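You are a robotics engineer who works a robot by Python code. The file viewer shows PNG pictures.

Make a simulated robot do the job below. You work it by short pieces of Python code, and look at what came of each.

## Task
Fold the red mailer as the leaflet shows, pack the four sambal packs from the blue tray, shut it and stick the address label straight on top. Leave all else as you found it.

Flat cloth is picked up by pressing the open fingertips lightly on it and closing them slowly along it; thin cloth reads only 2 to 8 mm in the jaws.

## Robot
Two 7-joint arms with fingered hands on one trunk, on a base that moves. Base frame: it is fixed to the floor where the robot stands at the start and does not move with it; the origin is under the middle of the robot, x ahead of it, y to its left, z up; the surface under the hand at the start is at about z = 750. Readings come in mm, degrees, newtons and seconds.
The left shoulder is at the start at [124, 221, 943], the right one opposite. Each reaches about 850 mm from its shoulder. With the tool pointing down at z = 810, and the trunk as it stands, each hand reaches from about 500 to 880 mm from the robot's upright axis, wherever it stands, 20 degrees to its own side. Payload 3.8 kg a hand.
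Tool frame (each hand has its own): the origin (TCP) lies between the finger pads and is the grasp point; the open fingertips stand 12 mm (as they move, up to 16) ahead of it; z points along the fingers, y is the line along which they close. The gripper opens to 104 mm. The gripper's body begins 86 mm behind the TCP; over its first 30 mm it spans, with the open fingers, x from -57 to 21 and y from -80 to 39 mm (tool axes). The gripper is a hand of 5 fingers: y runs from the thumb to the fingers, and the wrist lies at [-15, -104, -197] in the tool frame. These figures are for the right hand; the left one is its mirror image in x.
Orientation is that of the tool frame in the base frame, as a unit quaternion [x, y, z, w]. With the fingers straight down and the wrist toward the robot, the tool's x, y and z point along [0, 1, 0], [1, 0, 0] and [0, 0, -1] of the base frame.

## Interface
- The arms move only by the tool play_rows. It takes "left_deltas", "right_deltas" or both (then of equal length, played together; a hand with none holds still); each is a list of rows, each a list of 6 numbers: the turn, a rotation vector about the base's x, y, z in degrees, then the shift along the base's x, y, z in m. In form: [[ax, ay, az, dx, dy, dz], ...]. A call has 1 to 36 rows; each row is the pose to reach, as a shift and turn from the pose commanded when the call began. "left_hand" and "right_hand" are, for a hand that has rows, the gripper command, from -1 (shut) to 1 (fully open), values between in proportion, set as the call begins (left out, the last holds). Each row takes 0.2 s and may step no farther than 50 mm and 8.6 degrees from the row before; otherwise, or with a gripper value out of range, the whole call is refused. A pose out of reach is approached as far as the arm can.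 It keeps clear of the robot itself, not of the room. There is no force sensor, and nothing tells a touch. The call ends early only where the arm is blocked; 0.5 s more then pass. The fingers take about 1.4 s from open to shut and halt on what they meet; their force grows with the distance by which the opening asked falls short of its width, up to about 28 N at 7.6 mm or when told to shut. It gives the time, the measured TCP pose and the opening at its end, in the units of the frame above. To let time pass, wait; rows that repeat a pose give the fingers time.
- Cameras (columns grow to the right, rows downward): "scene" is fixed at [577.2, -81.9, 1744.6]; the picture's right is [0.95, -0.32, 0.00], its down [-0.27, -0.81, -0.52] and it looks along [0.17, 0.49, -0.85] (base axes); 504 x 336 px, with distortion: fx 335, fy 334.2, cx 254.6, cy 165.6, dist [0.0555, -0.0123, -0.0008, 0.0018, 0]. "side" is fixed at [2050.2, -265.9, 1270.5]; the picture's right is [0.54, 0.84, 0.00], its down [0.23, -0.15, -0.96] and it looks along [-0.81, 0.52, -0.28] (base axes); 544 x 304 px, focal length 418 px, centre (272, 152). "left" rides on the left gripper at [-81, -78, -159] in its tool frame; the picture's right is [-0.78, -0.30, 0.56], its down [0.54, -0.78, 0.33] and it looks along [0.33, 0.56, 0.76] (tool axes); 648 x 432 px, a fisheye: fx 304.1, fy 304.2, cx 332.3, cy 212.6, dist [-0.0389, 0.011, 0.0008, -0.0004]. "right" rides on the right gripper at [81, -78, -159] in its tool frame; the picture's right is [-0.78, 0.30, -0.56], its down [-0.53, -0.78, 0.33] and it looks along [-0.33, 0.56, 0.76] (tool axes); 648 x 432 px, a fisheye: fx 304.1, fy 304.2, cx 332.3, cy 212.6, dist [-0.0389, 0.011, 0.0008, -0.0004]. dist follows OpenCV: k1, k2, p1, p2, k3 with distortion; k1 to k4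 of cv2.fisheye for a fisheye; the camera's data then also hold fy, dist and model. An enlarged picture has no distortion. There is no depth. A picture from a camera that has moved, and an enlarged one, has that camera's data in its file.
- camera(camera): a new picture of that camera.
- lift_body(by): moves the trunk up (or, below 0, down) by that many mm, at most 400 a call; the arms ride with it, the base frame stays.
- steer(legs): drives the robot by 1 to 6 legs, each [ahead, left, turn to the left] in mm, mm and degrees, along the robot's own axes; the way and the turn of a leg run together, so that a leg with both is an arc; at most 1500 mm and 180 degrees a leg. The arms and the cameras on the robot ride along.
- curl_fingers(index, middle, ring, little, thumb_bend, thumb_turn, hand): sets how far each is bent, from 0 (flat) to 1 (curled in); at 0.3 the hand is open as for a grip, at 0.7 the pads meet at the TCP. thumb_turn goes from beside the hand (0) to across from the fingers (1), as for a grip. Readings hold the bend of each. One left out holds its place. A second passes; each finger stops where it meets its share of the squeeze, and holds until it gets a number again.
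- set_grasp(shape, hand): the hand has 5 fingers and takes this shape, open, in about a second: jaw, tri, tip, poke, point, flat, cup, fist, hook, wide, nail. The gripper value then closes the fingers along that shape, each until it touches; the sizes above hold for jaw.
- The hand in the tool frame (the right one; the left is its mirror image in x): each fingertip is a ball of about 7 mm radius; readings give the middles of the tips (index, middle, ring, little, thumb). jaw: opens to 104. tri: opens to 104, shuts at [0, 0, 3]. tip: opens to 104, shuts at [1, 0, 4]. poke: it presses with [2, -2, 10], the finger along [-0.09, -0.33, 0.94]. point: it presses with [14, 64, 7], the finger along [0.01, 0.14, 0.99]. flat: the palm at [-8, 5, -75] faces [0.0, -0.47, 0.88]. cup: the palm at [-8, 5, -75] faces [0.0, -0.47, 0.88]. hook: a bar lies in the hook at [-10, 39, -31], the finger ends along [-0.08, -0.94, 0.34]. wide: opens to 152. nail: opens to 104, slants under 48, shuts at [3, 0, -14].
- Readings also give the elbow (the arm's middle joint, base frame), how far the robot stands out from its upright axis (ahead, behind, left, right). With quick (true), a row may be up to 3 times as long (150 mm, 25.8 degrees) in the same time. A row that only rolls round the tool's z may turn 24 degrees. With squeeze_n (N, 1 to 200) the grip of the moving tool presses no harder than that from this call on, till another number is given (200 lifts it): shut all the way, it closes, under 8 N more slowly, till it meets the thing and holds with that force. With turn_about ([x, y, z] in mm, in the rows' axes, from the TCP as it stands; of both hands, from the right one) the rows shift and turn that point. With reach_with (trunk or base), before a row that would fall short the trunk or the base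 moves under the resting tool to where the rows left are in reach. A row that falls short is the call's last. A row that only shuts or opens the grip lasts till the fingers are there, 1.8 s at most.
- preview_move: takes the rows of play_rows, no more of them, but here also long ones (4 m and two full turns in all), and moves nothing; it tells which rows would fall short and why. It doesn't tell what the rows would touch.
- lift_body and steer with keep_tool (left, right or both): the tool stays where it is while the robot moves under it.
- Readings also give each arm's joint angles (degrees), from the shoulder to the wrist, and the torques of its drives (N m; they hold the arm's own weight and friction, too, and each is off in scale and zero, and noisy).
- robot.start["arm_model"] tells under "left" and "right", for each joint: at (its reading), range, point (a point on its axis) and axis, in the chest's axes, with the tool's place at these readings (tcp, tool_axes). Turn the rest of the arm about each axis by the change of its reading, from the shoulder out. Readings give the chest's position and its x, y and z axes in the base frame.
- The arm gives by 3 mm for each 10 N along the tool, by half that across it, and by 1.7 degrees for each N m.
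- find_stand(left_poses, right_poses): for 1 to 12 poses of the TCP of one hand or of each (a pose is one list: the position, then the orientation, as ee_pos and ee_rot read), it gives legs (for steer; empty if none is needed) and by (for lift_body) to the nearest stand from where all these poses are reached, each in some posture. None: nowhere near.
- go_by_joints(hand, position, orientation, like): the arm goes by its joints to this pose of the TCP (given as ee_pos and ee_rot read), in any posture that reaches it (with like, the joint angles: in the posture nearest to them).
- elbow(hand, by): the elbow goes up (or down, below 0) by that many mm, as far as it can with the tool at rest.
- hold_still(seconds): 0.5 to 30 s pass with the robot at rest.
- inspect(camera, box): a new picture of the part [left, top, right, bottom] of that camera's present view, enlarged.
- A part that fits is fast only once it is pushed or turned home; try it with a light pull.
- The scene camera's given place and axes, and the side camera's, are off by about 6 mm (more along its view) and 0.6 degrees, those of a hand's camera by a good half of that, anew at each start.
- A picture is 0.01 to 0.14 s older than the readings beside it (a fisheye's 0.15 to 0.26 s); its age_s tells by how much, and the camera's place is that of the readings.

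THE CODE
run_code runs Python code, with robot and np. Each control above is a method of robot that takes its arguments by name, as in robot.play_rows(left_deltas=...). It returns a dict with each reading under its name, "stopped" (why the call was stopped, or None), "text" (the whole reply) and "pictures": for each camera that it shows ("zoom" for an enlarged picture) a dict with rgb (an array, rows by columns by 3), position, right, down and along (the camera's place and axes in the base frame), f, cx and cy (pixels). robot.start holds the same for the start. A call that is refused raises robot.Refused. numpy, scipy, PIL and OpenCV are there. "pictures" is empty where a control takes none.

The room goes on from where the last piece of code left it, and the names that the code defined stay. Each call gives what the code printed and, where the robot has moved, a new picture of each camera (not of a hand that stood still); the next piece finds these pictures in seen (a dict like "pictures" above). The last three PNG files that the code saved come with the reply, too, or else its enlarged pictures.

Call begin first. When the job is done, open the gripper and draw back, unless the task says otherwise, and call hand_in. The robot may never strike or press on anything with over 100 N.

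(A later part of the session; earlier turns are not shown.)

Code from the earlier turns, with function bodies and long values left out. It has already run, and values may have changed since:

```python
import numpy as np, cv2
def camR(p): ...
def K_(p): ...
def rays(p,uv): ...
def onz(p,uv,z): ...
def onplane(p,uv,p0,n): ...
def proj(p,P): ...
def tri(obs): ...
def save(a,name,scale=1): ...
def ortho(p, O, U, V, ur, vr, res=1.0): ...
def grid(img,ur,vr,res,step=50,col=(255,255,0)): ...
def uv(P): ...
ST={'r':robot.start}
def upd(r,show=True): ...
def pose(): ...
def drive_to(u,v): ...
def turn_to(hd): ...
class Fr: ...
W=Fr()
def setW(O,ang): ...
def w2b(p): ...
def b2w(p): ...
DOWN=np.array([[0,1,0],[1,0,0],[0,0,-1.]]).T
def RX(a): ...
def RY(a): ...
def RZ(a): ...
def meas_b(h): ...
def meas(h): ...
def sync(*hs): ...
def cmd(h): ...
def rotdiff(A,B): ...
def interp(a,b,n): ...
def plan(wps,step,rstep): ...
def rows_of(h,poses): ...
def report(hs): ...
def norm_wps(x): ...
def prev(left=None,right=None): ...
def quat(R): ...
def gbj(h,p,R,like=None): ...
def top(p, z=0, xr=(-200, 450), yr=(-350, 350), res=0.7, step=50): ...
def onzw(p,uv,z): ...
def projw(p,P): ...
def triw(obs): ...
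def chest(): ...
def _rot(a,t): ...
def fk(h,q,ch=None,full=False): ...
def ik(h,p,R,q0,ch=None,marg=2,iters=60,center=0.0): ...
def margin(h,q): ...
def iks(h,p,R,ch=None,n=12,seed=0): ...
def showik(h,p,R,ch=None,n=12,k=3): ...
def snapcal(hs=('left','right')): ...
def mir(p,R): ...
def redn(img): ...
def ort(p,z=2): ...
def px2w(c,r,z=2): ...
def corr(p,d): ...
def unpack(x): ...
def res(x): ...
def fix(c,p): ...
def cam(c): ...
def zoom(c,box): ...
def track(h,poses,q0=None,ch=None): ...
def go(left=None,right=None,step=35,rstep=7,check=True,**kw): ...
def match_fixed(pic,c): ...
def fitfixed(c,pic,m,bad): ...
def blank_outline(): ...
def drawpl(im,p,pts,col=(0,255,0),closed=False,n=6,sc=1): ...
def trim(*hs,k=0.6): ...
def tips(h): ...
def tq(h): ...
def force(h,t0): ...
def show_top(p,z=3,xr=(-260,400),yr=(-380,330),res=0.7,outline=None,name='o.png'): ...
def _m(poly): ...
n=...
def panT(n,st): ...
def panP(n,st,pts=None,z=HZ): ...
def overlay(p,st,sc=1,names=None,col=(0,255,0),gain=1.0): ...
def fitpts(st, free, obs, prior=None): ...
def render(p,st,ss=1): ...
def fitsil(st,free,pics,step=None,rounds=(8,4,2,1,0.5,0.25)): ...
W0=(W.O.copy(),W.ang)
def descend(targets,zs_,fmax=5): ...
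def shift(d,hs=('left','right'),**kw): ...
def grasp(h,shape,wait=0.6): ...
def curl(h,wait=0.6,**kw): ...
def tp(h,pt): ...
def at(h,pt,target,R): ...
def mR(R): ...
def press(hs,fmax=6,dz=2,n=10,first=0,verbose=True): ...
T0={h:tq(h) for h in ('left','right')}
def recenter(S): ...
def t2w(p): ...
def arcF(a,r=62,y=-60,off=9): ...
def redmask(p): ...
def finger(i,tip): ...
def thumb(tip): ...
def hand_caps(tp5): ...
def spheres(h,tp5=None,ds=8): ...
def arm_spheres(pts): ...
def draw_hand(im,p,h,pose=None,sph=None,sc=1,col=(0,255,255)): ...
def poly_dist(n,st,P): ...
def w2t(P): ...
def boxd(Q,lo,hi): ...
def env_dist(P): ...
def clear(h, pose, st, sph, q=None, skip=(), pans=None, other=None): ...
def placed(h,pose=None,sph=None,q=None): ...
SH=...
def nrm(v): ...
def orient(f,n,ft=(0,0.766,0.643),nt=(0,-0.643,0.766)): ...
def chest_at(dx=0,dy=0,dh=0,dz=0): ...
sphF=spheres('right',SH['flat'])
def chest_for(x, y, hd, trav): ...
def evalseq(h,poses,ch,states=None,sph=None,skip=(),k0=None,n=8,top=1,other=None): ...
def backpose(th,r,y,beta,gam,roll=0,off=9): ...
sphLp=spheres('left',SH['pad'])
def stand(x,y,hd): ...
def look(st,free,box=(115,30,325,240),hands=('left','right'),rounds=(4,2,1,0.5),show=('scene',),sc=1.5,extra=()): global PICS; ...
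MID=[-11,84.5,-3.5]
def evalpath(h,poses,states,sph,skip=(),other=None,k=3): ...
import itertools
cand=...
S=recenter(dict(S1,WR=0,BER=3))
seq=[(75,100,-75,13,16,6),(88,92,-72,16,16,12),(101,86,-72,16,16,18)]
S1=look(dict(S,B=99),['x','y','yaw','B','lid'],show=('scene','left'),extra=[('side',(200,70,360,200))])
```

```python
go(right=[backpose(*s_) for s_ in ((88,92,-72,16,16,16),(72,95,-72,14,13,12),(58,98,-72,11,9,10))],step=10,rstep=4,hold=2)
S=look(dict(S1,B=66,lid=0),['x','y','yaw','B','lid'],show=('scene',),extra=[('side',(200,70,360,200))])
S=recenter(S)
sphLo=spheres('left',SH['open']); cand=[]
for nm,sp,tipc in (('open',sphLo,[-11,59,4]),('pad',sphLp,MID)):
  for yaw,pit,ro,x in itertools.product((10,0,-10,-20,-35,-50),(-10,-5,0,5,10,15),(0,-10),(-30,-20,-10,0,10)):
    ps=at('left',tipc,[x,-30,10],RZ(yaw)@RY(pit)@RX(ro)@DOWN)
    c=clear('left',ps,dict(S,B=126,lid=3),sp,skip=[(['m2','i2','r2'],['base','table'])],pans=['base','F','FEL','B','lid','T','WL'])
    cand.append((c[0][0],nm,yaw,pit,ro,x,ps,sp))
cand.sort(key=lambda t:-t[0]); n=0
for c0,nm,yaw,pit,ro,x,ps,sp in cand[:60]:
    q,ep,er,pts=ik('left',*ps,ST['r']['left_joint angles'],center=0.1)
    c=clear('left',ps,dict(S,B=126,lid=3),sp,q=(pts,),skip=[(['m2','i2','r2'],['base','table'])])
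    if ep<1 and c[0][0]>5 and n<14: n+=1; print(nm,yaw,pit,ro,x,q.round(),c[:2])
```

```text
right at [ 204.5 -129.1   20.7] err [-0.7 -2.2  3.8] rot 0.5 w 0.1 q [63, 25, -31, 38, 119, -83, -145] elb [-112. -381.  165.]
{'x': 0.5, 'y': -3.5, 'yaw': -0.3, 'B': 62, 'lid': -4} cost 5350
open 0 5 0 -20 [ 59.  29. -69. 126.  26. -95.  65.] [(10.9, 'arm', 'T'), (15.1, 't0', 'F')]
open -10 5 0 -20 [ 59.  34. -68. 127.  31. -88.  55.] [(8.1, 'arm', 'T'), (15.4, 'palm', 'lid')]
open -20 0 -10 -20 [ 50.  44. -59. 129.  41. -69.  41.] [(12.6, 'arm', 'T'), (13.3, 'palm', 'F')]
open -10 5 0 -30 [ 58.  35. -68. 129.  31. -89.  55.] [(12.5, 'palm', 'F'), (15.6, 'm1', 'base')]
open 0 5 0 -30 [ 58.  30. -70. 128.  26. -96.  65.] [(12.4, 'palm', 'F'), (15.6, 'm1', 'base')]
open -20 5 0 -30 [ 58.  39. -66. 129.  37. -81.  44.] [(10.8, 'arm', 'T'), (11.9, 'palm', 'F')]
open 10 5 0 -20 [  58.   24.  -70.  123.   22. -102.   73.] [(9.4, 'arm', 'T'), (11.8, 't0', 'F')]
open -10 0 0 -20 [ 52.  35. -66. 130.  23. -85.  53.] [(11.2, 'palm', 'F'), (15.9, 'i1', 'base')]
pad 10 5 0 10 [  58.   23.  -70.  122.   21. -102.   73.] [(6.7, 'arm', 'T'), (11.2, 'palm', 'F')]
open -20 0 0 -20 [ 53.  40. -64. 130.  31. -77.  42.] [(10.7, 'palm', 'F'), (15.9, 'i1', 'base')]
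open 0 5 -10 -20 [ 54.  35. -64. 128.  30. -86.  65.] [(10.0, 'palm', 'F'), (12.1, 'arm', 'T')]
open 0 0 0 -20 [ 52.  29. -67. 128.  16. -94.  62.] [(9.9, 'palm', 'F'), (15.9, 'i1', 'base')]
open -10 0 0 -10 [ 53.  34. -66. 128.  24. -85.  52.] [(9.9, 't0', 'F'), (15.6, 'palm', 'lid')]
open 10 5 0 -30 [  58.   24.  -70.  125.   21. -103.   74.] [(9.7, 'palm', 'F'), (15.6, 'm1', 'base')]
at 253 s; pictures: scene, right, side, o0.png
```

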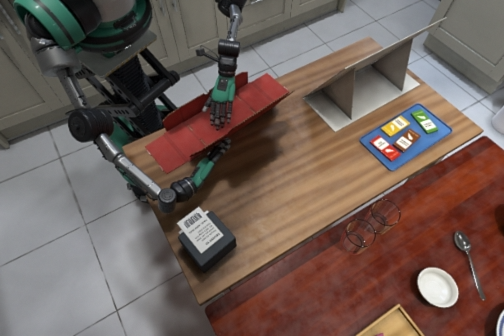

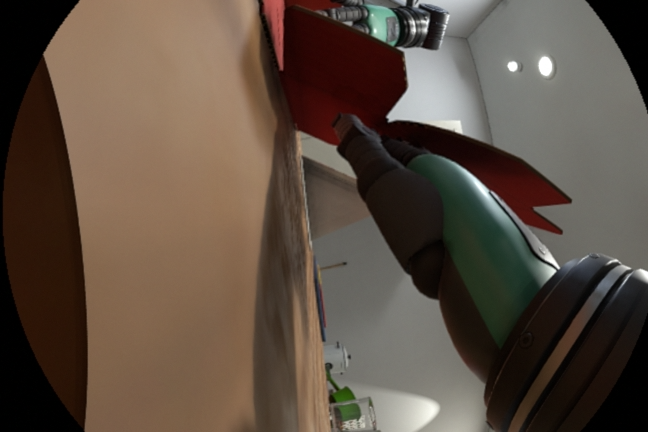

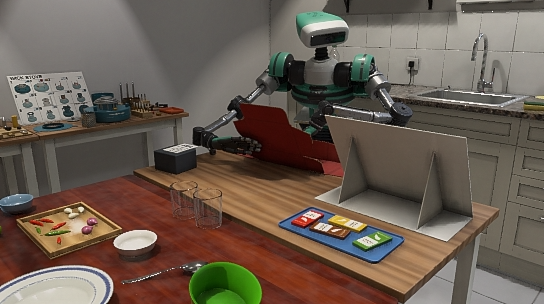

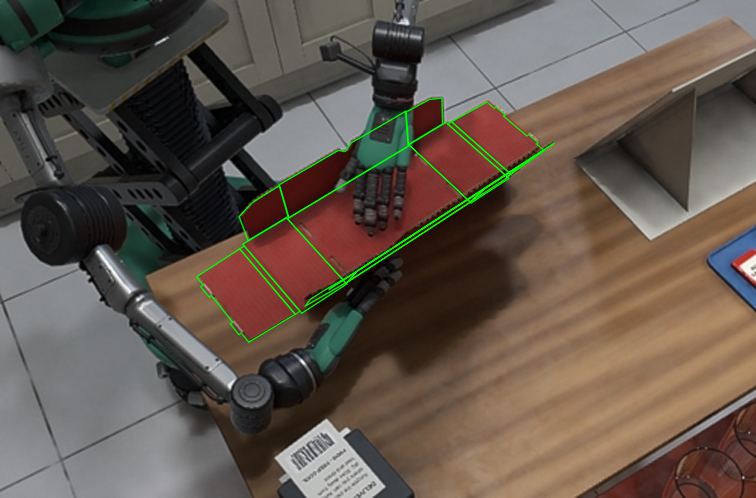

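```python
go(left=[(cmd('left')[0]+[0,0,25],None),(cmd('left')[0]+[-10,10,125],None)],step=20,quiet=True); trim('left')
grasp('left','jaw',1.0)
OM=[-11,59,4]; Rh=RZ(-12)@RY(2)@DOWN
w=[at('left',OM,[-18,-25,z],Rh) for z in (120,70,24)]
evalpath('left',w,[S]*3,sphLo,other=placed('right')); prev(left=w)
```

```text
left jaw [[-6.0, 59.0, 3.2], [11.4, 58.2, 3.5], [27.2, 60.2, 0.6], [42.9, 57.3, -18.6], [0.1, -58.4, 2.0]] [0.3, 0.3, 0.3, 0.3, 0.33, 0.97]
   0 e 0 0 [ 76.  36. -65. 133.  49. -93.  58.] [(61.0, 'i2', 'F'), (93.7, 'i2', 'FER'), (109.7, 'm2', 'base')]
   1 e 0 0 [ 74.  39. -72. 133.  42. -86.  59.] [(42.2, 'i1', 'F'), (59.7, 'm2', 'base'), (62.7, 'm2', 'table')]
   2 e 0 0 [ 69.  40. -76. 130.  35. -81.  60.] [(13.7, 'm2', 'base'), (16.7, 'm2', 'table'), (22.3, 't0', 'F')]
every row is in reach
left fingertips at the last pose, as now bent (base frame): [[663.0, 709.0, 782.0], [680.0, 711.0, 781.0], [696.0, 713.0, 785.0], [711.0, 718.0, 805.0], [649.0, 826.0, 788.0]]
at 257 s; pictures: scene, left, side
```

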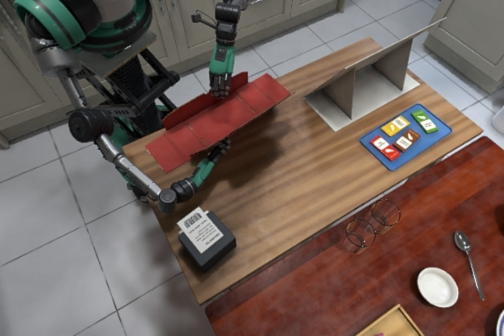

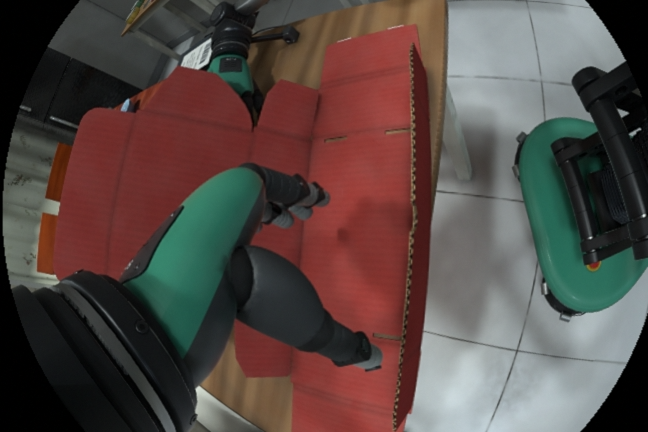

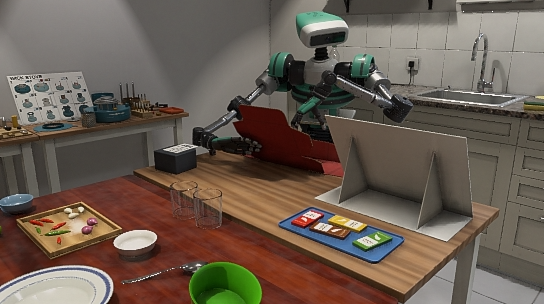

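```python
go(left=w,step=20,hold=1,quiet=True); trim('left'); T0['left']=tq('left')
press(('left',),17,dz=3,first=9)
S=look(S,['x','y','yaw','B'],show=()); S=recenter(S)
seq=[(75,92,-72,14,13,12),(90,84,-70,17,14,18),(103,78,-70,19,12,24),(114,75,-70,20,9,28),(125,74,-70,21,5,32)]
evalpath('right',[backpose(*s_) for s_ in seq],[dict(S,B=s_[0],lid=0) for s_ in seq],sphF,[(['m2','i2'],['lid','B'])],other=placed('left'),k=4)
print(clear('left',meas('left'),dict(S,B=125,lid=4),spheres('left'),q=ST['r']['left_joint angles'],skip=[(['m2','i2','r2'],['base','table'])])[:4])
```

```text
left cmd z 16.9 meas 18.0 tips z [12.9 12.5 15.4 34.7 18. ] f [-0.1  2.   2.5]
left cmd z 13.9 meas 16.4 tips z [11.9 11.9 14.4 33.7 15.8] f [1.  1.2 6.4]
left cmd z 10.9 meas 16.1 tips z [12.2 12.3 14.8 34.  14.9] f [ 0.8  1.7 11.4]
left cmd z 7.9 meas 16.6 tips z [13.4 13.  16.1 35.4 14.7] f [-0.   3.2 16.7]
left cmd z 4.9 meas 14.5 tips z [12.  10.4 14.7 33.9 11.9] f [-1.2  3.1 21.6]
{'x': -1.5, 'y': 2.5, 'yaw': -0.3, 'B': 61.5} cost 3413
   0 e 0 0 [  55.   27.  -22.   56.  109.  -81. -147.] [(-0.8, 'i1', 'B'), (-0.6, 'i1', 'lid'), (0.2, 'i1', 'WR'), (1.7, 'i1', 'BER')]
   1 e 0 0 [  50.   28.  -18.   68.  103.  -80. -149.] [(0.1, 'i1', 'B'), (2.9, 'i1', 'BER'), (3.2, 'i1', 'lid'), (4.1, 'i1', 'WR')]
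   2 e 0 0 [  44.   28.  -15.   76.  100.  -78. -152.] [(0.9, 'i1', 'B'), (4.3, 'i1', 'BER'), (8.0, 'i1', 'lid'), (9.2, 'i1', 'WR')]
   3 e 0 0 [  40.   28.  -12.   81.   99.  -77. -157.] [(1.5, 'i1', 'B'), (5.2, 'i1', 'BER'), (10.8, 'm1', 'lid'), (12.7, 'i1', 'WR')]
   4 e 0 0 [  37.   27.  -10.   85.   99.  -77. -163.] [(2.1, 'i1', 'B'), (6.2, 'i1', 'BER'), (12.8, 'm1', 'lid'), (15.1, 'i1', 'WR')]
[(13.8, 'palm', 'F'), (16.5, 'm1', 'base'), (19.5, 'm1', 'table'), (21.3, 'palm', 'lid')]
at 263 s; pictures: scene, left, side, 312_zoom.png
```

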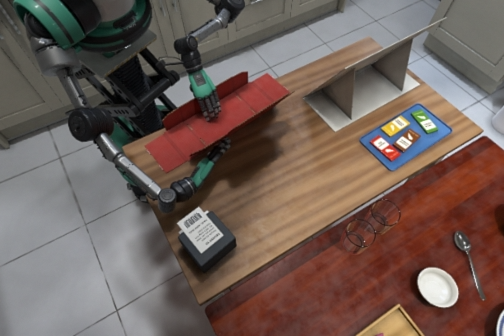

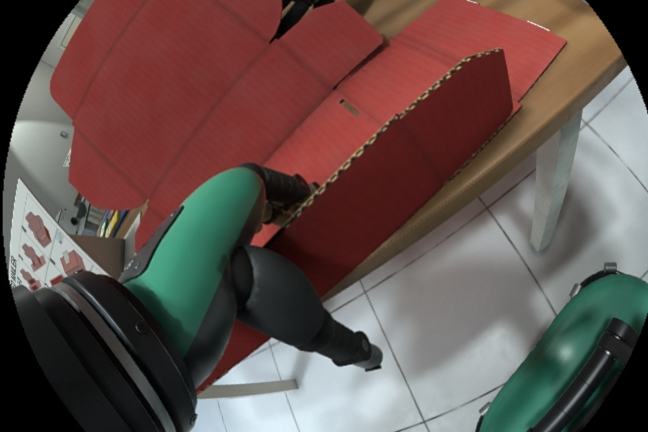

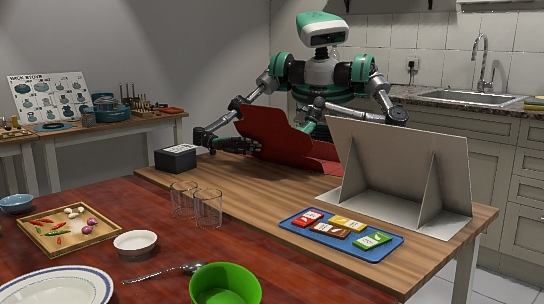

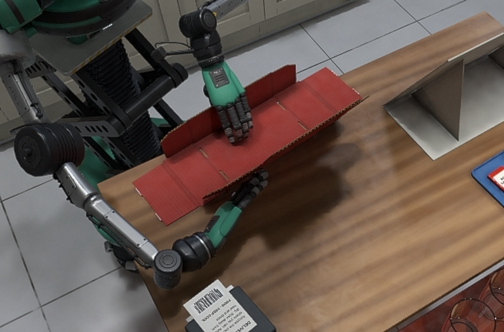

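```python
go(right=[backpose(*s_) for s_ in seq],step=8,rstep=4,hold=3)
print(force('right',T0['right']),force('left',T0['left']),ST['r']['right_fingertips'])
S1=look(dict(S,B=121,lid=2),['x','y','yaw','B','lid'],show=(),extra=[('side',(200,70,360,200))]); save(overlay(PICS['side'],S1,1.5),'a.png')
go(right=[backpose(*s_) for s_ in seq[::-1][1:]],step=10,rstep=4,hold=3)
S=look(dict(S1,B=87,lid=0),['x','y','yaw','B','lid'],show=('scene','left'),extra=[('side',(200,70,360,200))])
```

```text
right at [ 144.7 -116.5   81.2] err [-0.3 -1.3  3.7] rot 0.6 w 95.8 q [41, 40, -25, 86, 115, -65, -166] elb [-182. -469.  130.]
[ 3.  -0.6  9. ] [-3.4  3.  21.9] [[13.6, 95.6, -29.0], [-10.0, 107.0, -20.2], [-33.1, 97.3, -23.8], [-55.0, 75.6, -36.5], [40.6, 56.6, -47.3]]
{'x': 0.0, 'y': -1, 'yaw': -0.1, 'B': 123, 'lid': 1} cost 3907
right at [ 193.7 -126.5   51.2] err [-1.4 -2.2  3.3] rot 0.2 w 95.8 q [57, 31, -30, 58, 117, -77, -148] elb [-129. -418.  151.]
{'x': 0.5, 'y': -1, 'yaw': 0.1, 'B': 82, 'lid': -4} cost 3577
at 269 s; pictures: scene, right, left, side, a.png, o0.png, o1.png
```

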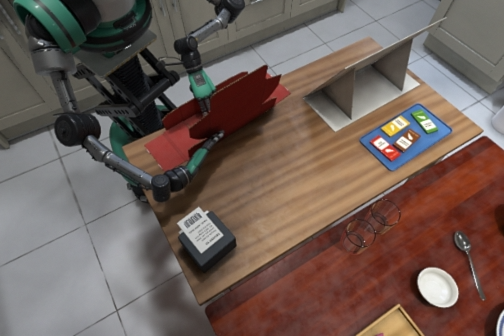

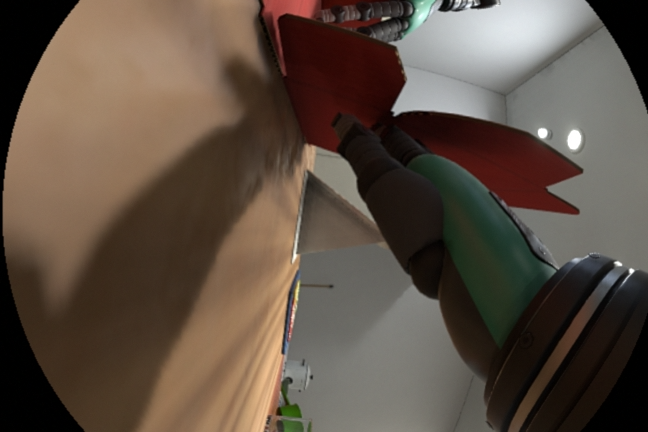

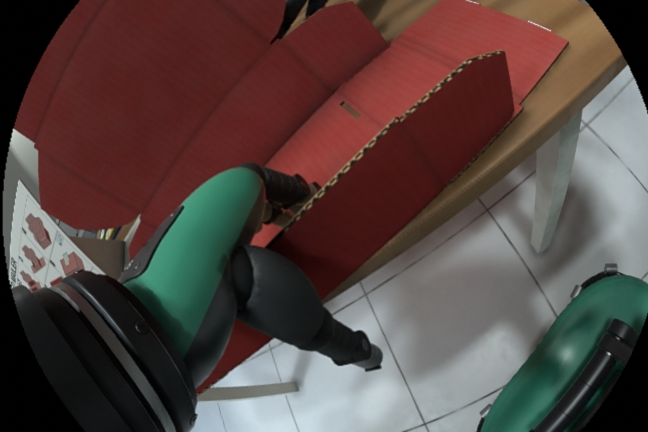

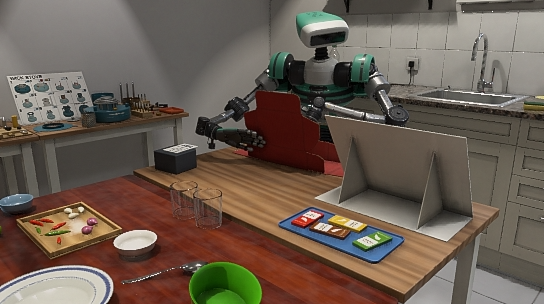

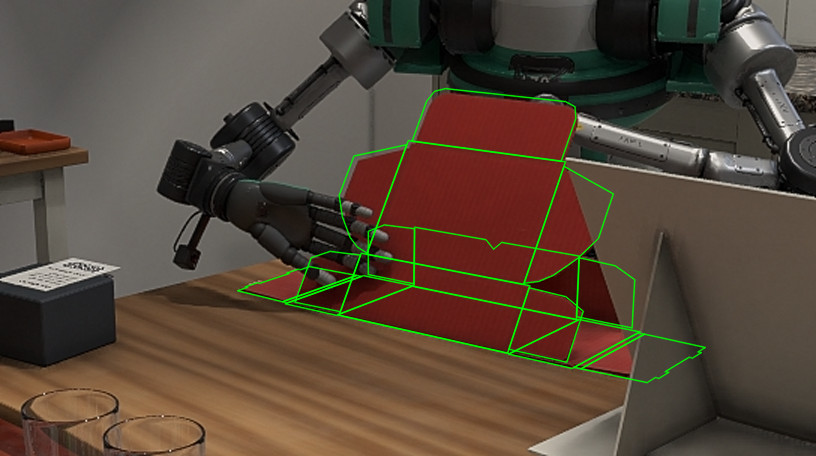

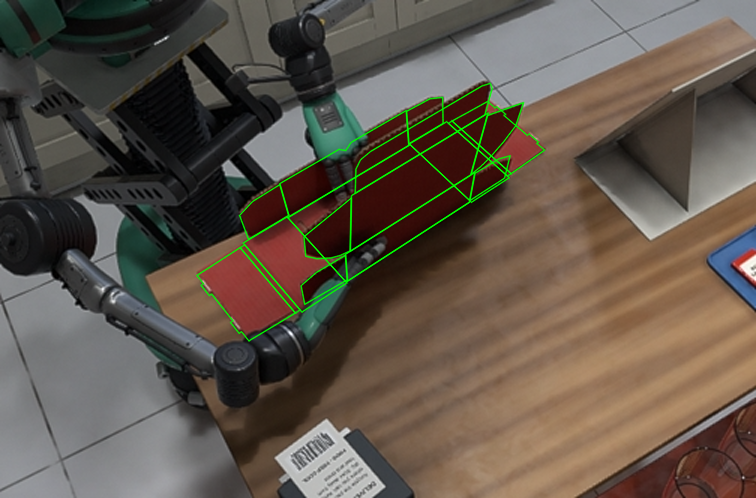

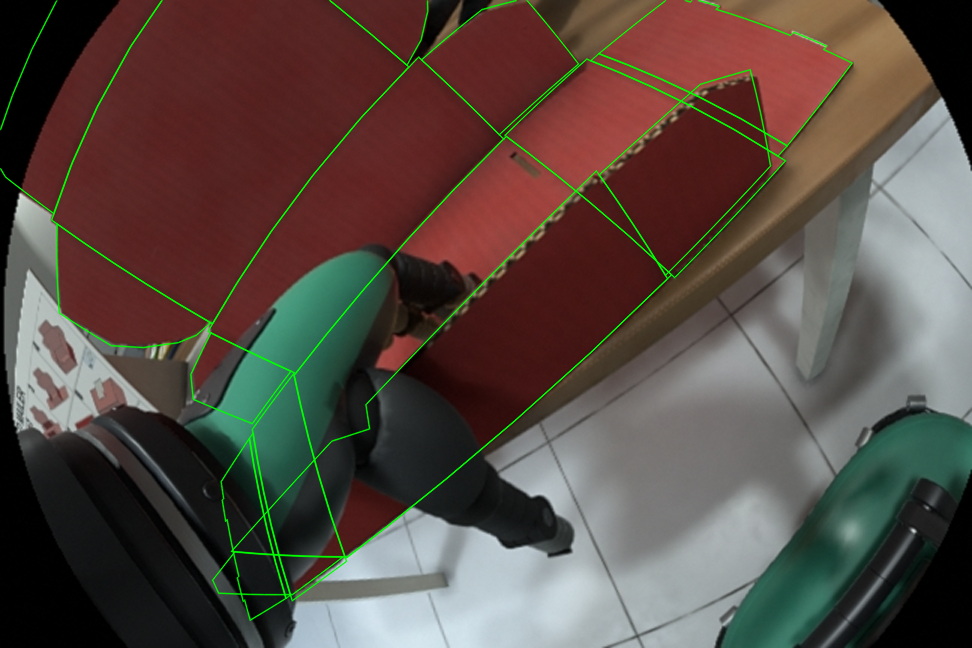

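```python
save(overlay(PICS['right'],S,1.5),'a.png')
s2=fitpts(S,['B','BER'],[(PICS['right'],'BER',(81,-187),(281,15)),(PICS['right'],'BER',(139,-187),(391,46)),(PICS['right'],'BER',(151,-162),(405,80))])
print(clear('left',meas('left'),dict(S,B=133,lid=2),spheres('left'),q=ST['r']['left_joint angles'],skip=[(['m2','i2','r2'],['base','table'])])[:3])
seq2=seq+[(134,74,-70,22,1,38)]
evalpath('right',[backpose(*s_) for s_ in seq2[-2:]],[dict(S,B=s_[0],lid=0) for s_ in seq2[-2:]],sphF,[(['m2','i2'],['lid','B'])],other=placed('left'),k=4)
go(right=[backpose(*s_) for s_ in seq2],step=10,rstep=5,hold=6)
S1=look(dict(S,B=131,lid=0),['B','lid'],show=(),extra=[('side',(200,70,360,200))])
go(right=[backpose(*s_) for s_ in seq[::-1]],step=12,rstep=5,hold=4)
S=look(dict(S1,B=88,lid=-2),['x','y','yaw','B','lid'],show=('scene','right'),extra=[('side',(200,70,360,200))])
```

```text
{'B': 79.6, 'BER': 5.4} res 7.5
[(-2.8, 'arm', 'T'), (2.0, 'palm', 'lid'), (13.6, 'palm', 'F')]
   0 e 0 0 [  38.   33.  -16.   85.  106.  -71. -164.] [(1.5, 'i1', 'B'), (5.8, 'i1', 'BER'), (12.1, 'm1', 'lid'), (14.5, 'i1', 'WR')]
   1 e 0 0 [  36.   29.  -12.   86.  102.  -75. -166.] [(2.2, 'i1', 'B'), (4.3, 't1', 'BER'), (12.1, 't1', 'SR'), (13.7, 'i1', 'lid')]
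right at [ 137.8 -114.9   82.2] err [ 1.1 -2.2  4.9] rot 0.5 w 0.0 q [40, 41, -25, 87, 116, -64, -169] elb [-185. -473.  125.]
{'B': 131, 'lid': -3.5} cost 5109
right at [ 194.6 -126.4   51.1] err [-0.4 -2.1  3.2] rot 0.3 w 0.0 q [57, 32, -31, 58, 117, -77, -148] elb [-128. -423.  152.]
{'x': -0.5, 'y': -0.5, 'yaw': -0.4, 'B': 94, 'lid': -2} cost 3381
at 276 s; pictures: scene, right, side, a.png, o0.png, o1.png
```

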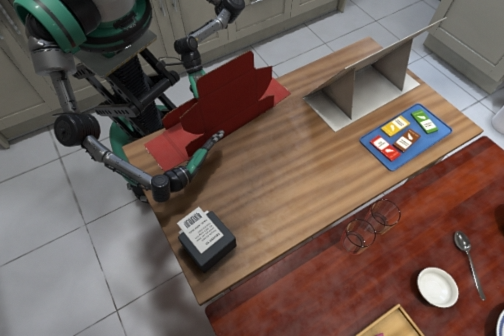

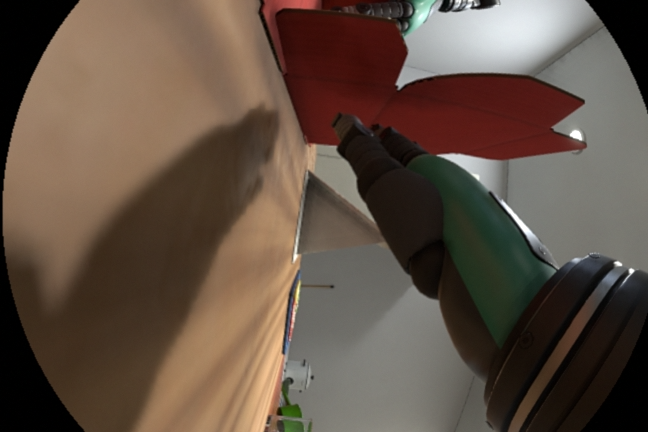

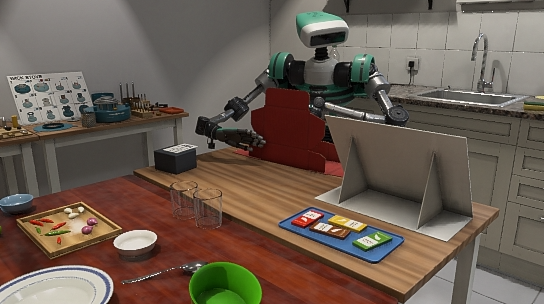

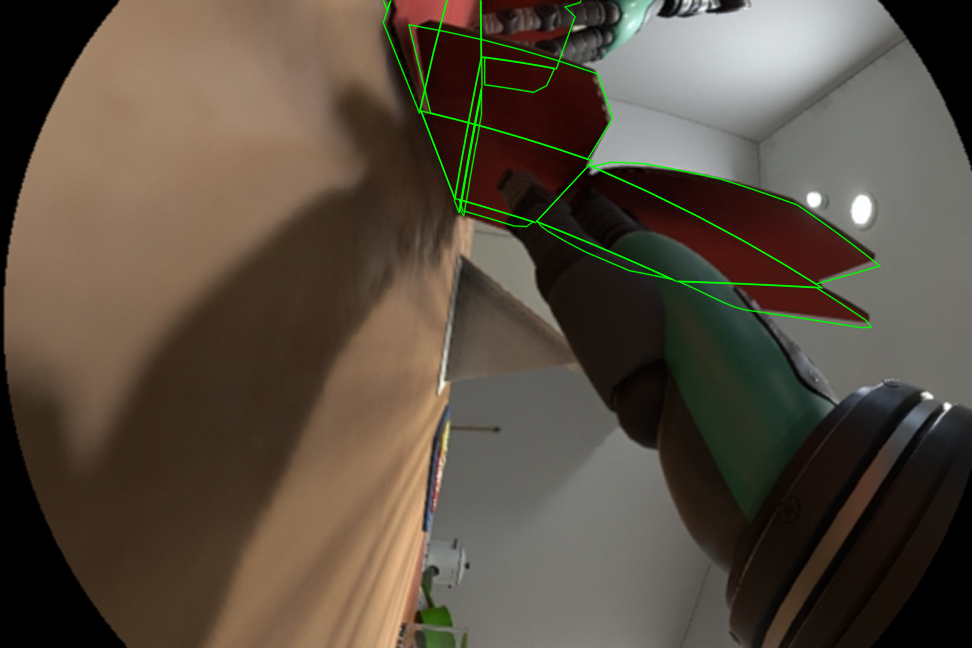

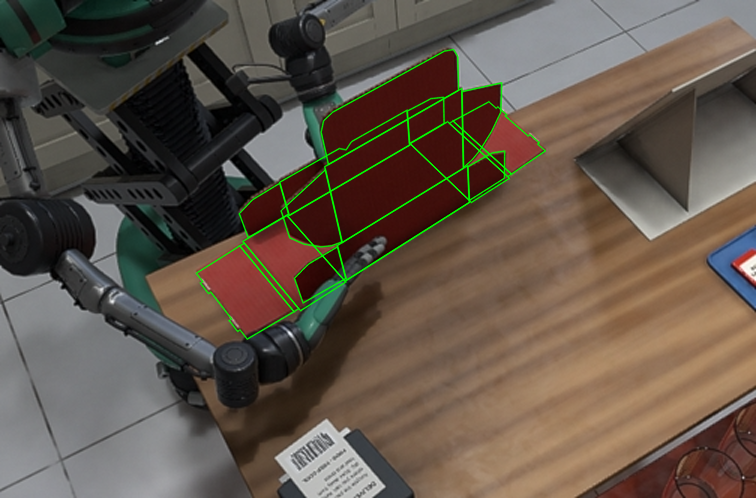

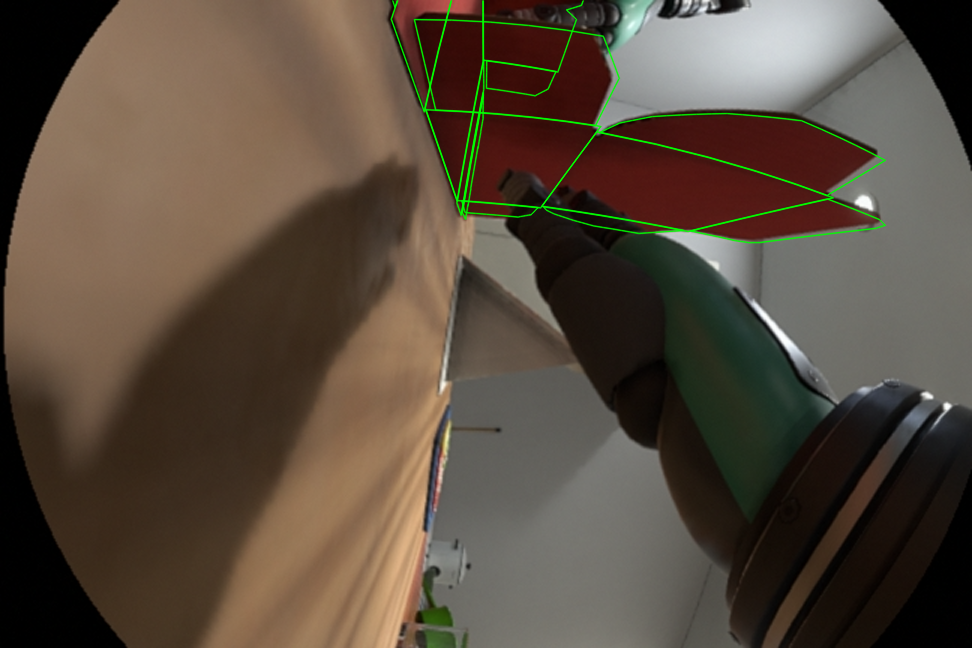

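```python
S=recenter(S)
p,R=cmd('right')
w=[(p+[-15,-70,20],R),(p+[-50,-140,50],R),at('right',SH['flat'][1],[80,-250,130],RZ(75)@DOWN)]
evalpath('right',w,[S]*3,sphF)
go(right=w,step=25)
trim('right')
grasp('right','point',1.2); SH['point']=np.array(ST['r']['right_fingertips']).tolist()
a=zoom('left',[380,0,640,200]); b=zoom('side',[160,70,280,170])
```

```text
0 e 0 0 [  49.   36.  -17.   64.  113.  -85. -145.] [(15.1, 'i2', 'BER'), (16.2, 'm2', 'WR'), (32.7, 'm2', 'lid')]
   1 e 0 0 [  39.   42.   -4.   75.  115.  -92. -140.] [(26.7, 'r2', 'WR'), (59.6, 'i2', 'BER'), (76.9, 't1', 'IR')]
   2 e 0 0 [  6.  76.  13. 111. 105. -73. -44.] [(67.0, 'm2', 'WR'), (83.5, 'm2', 'BER'), (119.9, 'm2', 'IR')]
right at [  43.  -352.2  111. ] err [ 0.9 -2.7  1.4] rot 0.1 w 0.0 q [16, 104, -14, 111, 132, -51, -58] elb [-255. -603.  387.]
right point [[14.4, 62.5, -0.9], [-9.9, -7.1, -58.0], [-24.7, -9.5, -63.1], [-37.5, -10.4, -67.2], [16.7, 30.5, -26.5]] [0.29, 1.0, 1.0, 1.0, 0.99, 0.88]
at 283 s; pictures: scene, right, side, 341_zoom.png, 342_zoom.png
```

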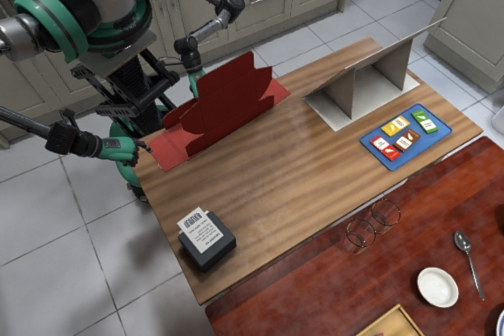

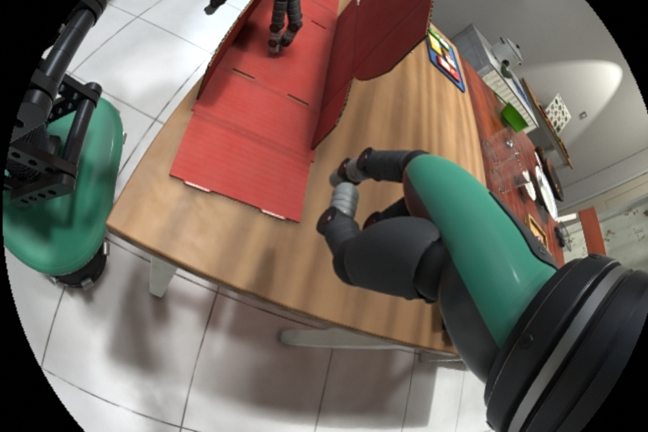

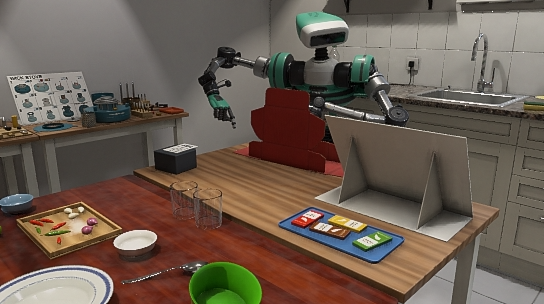

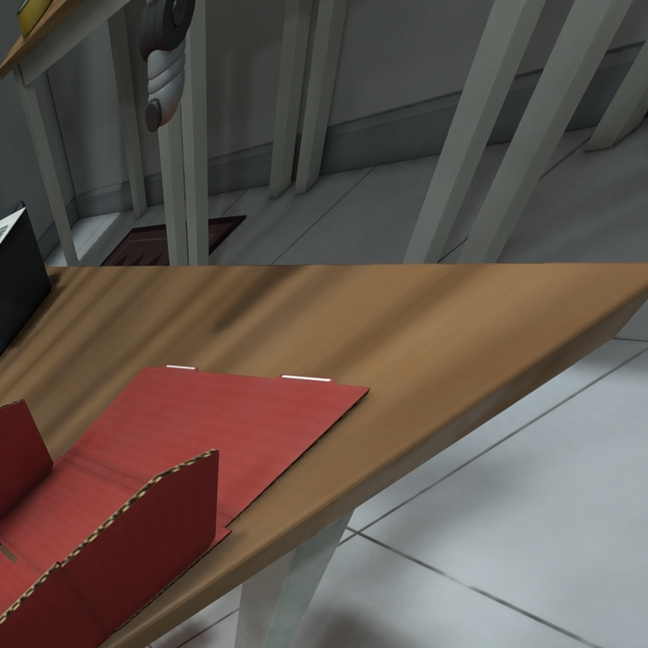

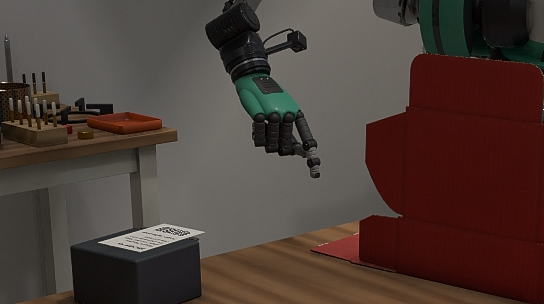

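```python
go(left=[(cmd('left')[0]+[0,0,40],None),(cmd('left')[0]+[0,15,110],None),([-50,130,170],RZ(-25)@RY(3)@DOWN)],step=25,quiet=True); trim('left')
go(right=at('right',SH['point'][0],[-10,-260,150],RZ(55)@RY(5)@DOWN),quiet=True); trim('right')
r=upd(robot.lift_body(by=100)); sync(); report(['left','right'])
def state_to_table(S):
    global W
    p=w2t([S['x'],S['y'],0]); a=S['yaw']+W.ang-W0[1]; setW(*W0); return dict(S,x=float(p[0]),y=float(p[1]),yaw=a)
S=state_to_table(S); print(S)
stand(-610,-45,0); report(['left','right'])
S=look(S,['x','y','yaw','B','lid','F','BER','WR'],show=('scene','left','right'),extra=[('side',(200,70,360,200))])
```

```text
left at [-51.6 128.5 269.2] err [0. 0. 0.] rot 0.0 w 103.4 q [56, 50, -36, 117, 69, -86, 11] elb [-379.  335.  321.]
right at [ -34.5 -319.1  254.9] err [0. 0. 0.] rot 0.0 w 95.8 q [35, 103, -27, 130, 106, -53, -10] elb [-313. -622.  486.]
{'x': -145.8617085892724, 'y': -9.955769413754197, 'yaw': 7.950000000000003, 'F': 90, 'z': 0, 'pitch': 0, 'roll': 0, 'B': 94, 'WR': 0, 'lid': -2, 'BER': 3}
robot at [-611.3  -38.9] hd -0.2 [559.0, 356.0, 513.0, 582.0] [-262.0, 194.0]
left at [-132.7  115.5  268.6] err [0. 0. 0.] rot 0.0 w 102.9 q [57, 50, -36, 117, 69, -86, 11] elb [-402.  393.  317.]
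right at [-227.2 -325.3  254.7] err [0. 0. 0.] rot 0.0 w 95.8 q [35, 103, -28, 130, 106, -53, -10] elb [-572. -551.  487.]
{'x': -138.4, 'y': -27.5, 'yaw': 2.6, 'B': 96, 'lid': -2, 'F': 93.5, 'BER': 5.0, 'WR': -1.0} cost 3434
at 297 s; pictures: scene, right, left, side, o0.png, o1.png, o2.png
```

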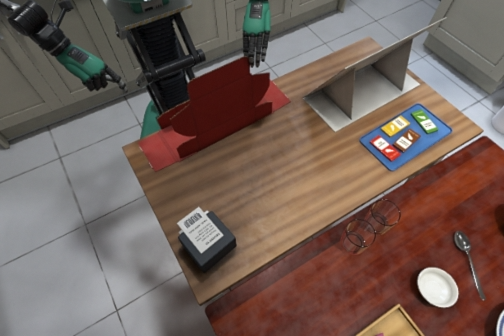

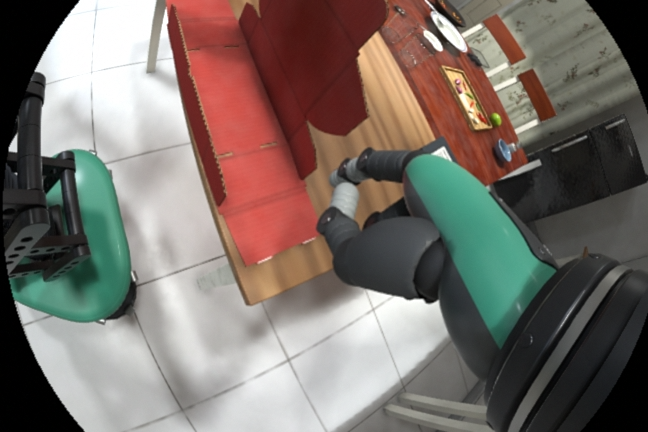

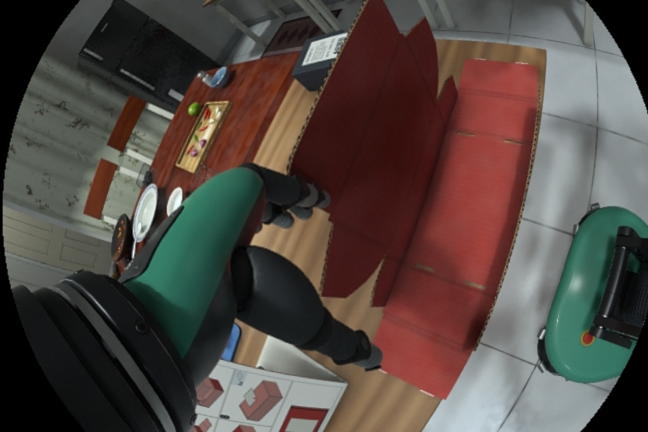

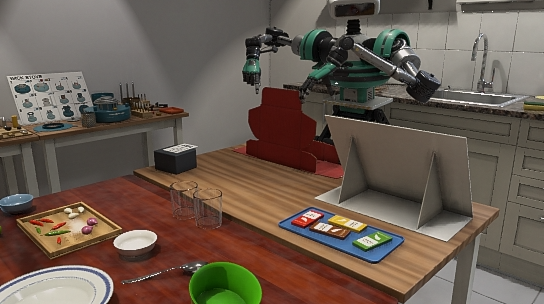

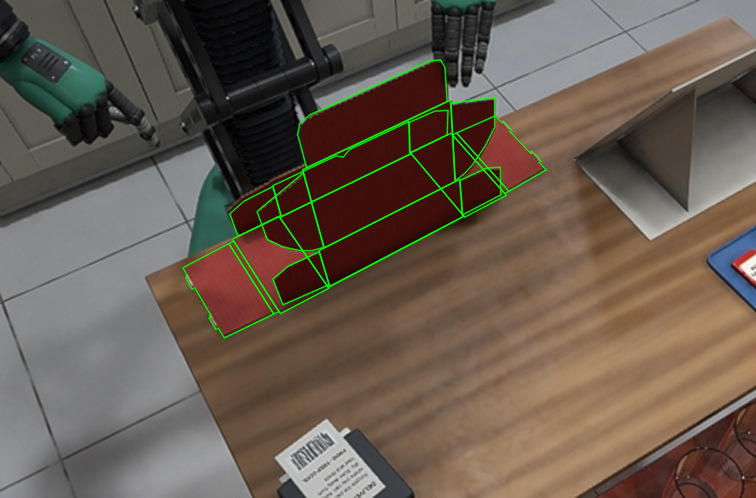

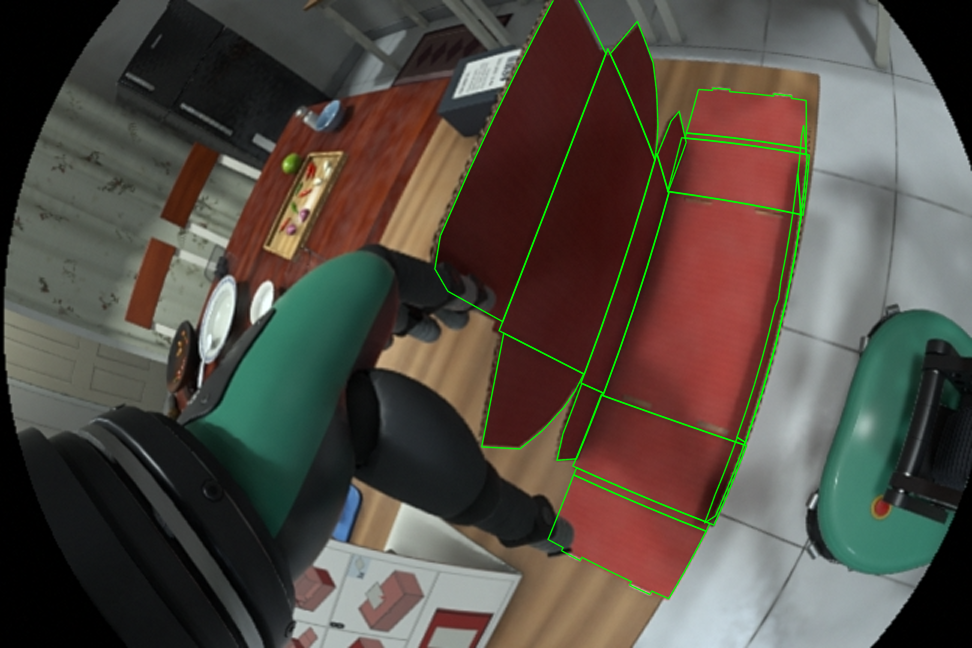

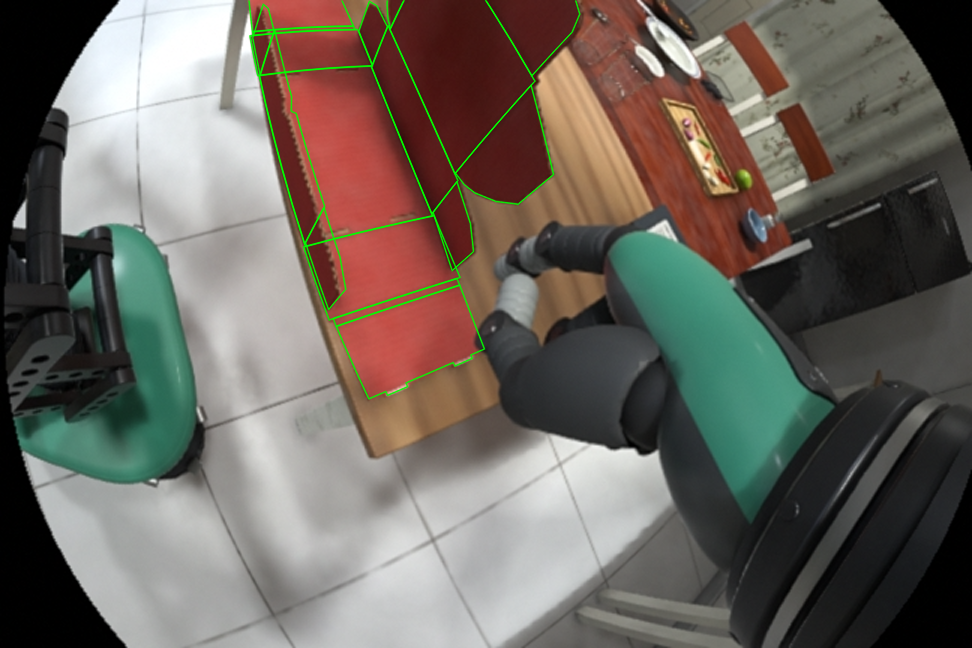

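```python
print(clear('left',meas('left'),S,spheres('left'))[:2])
go(left=[([-175,125,265],None),([-215,60,190],RX(-15)@RY(0)@DOWN)],lh=0.1,step=25); trim('left')
S=look(S,['x','y','yaw','B','lid','F'],show=('left',),extra=[('side',(200,70,360,200))])
c=panP('F',S,[(-76.5-50,25)])[0]; print(c)
Rq=RZ(S['yaw'])@RX(-15)@DOWN
w=[(c+[0,0,70],Rq),(c,Rq)]
sphLh=spheres('left'); evalpath('left',w,[S]*2,sphLh)
```

```text
[(-5.0, 'i2', 'T'), (24.8, 'm2', 'lid')]
left at [-214.3   57.8  191.9] err [ 0.7 -2.2  1.9] rot 0.3 w 56.8 q [34, 52, -40, 141, 36, -84, 69] elb [-459.  402.  267.]
{'x': -138.9, 'y': -28.0, 'yaw': 2.9, 'B': 96, 'lid': -1, 'F': 93.0} cost 3782
[-213.9   -6.7   51.4]
   0 e 0 0 [ 33.  38. -55. 132.  16. -85.  75.] [(41.5, 'r2', 'F'), (66.0, 'l2', 'FEL'), (72.5, 'm0', 'lid')]
   1 e 0 0 [ 25.  38. -57. 125.   8. -74.  75.] [(19.8, 'l0', 'F'), (33.9, 'r2', 'base'), (36.1, 'l0', 'FEL')]
at 299 s; pictures: scene, left, side, o0.png
```

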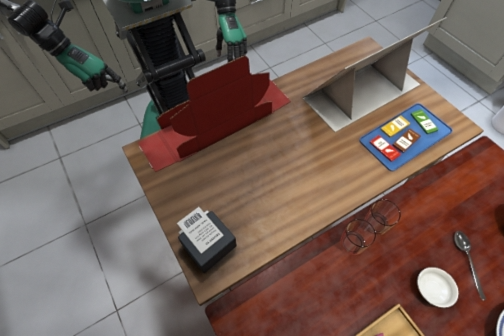

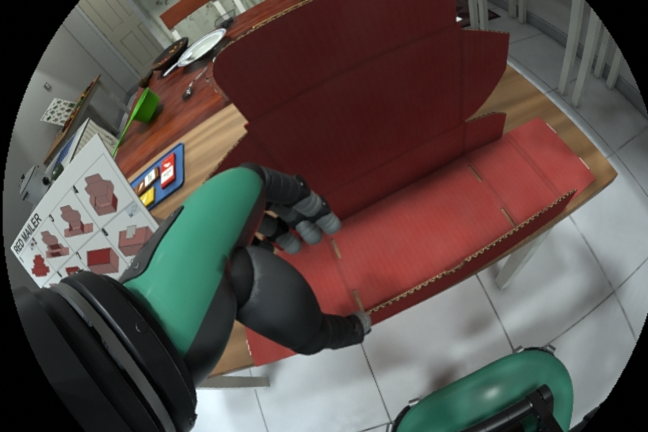

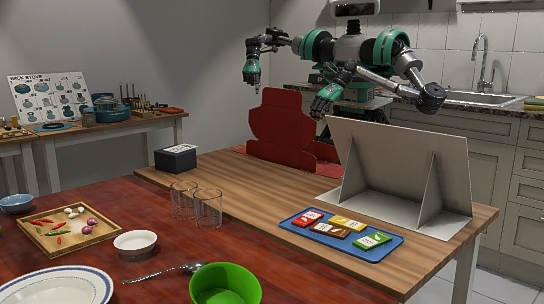

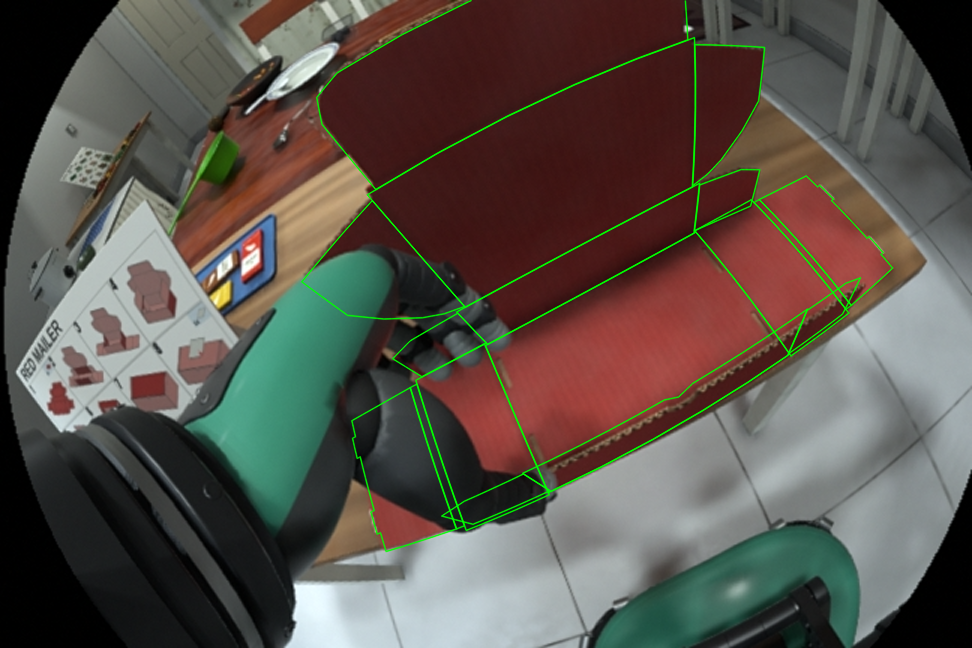

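```python
S['F']=89; c=panP('F',S,[(-76.5-50,25)])[0]
go(left=[(c+[0,0,70],Rq),(c,Rq)],step=20,quiet=True); trim('left',k=0.5)
go(left=(None,None),lh=-1,squeeze_n=18,hold=4,quiet=True)
S2=dict(S,x=-160,y=-45,yaw=0); c2=panP('F',S2,[(-76.5-50,25)])[0]; Rq2=RX(-15)@DOWN
go(left=[(c+[0,0,5],Rq),(c2+[0,0,5],Rq2),(c2+[0,0,-0.5],Rq2)],step=6,rstep=1.5,hold=1)
S=look(S2,['x','y','yaw','B','lid'],show=('left','scene'),extra=[('side',(200,70,360,200))])
```

```text
left at [-236.9  -18.7   53. ] err [0.4 1.3 2. ] rot 0.4 w 0.0 q [26, 39, -61, 128, 6, -75, 76] elb [-474.  344.  206.]
{'x': -161, 'y': -32, 'yaw': 7.2, 'B': 95, 'lid': -4.5} cost 4766
at 306 s; pictures: scene, left, side, o0.png, o1.png
```

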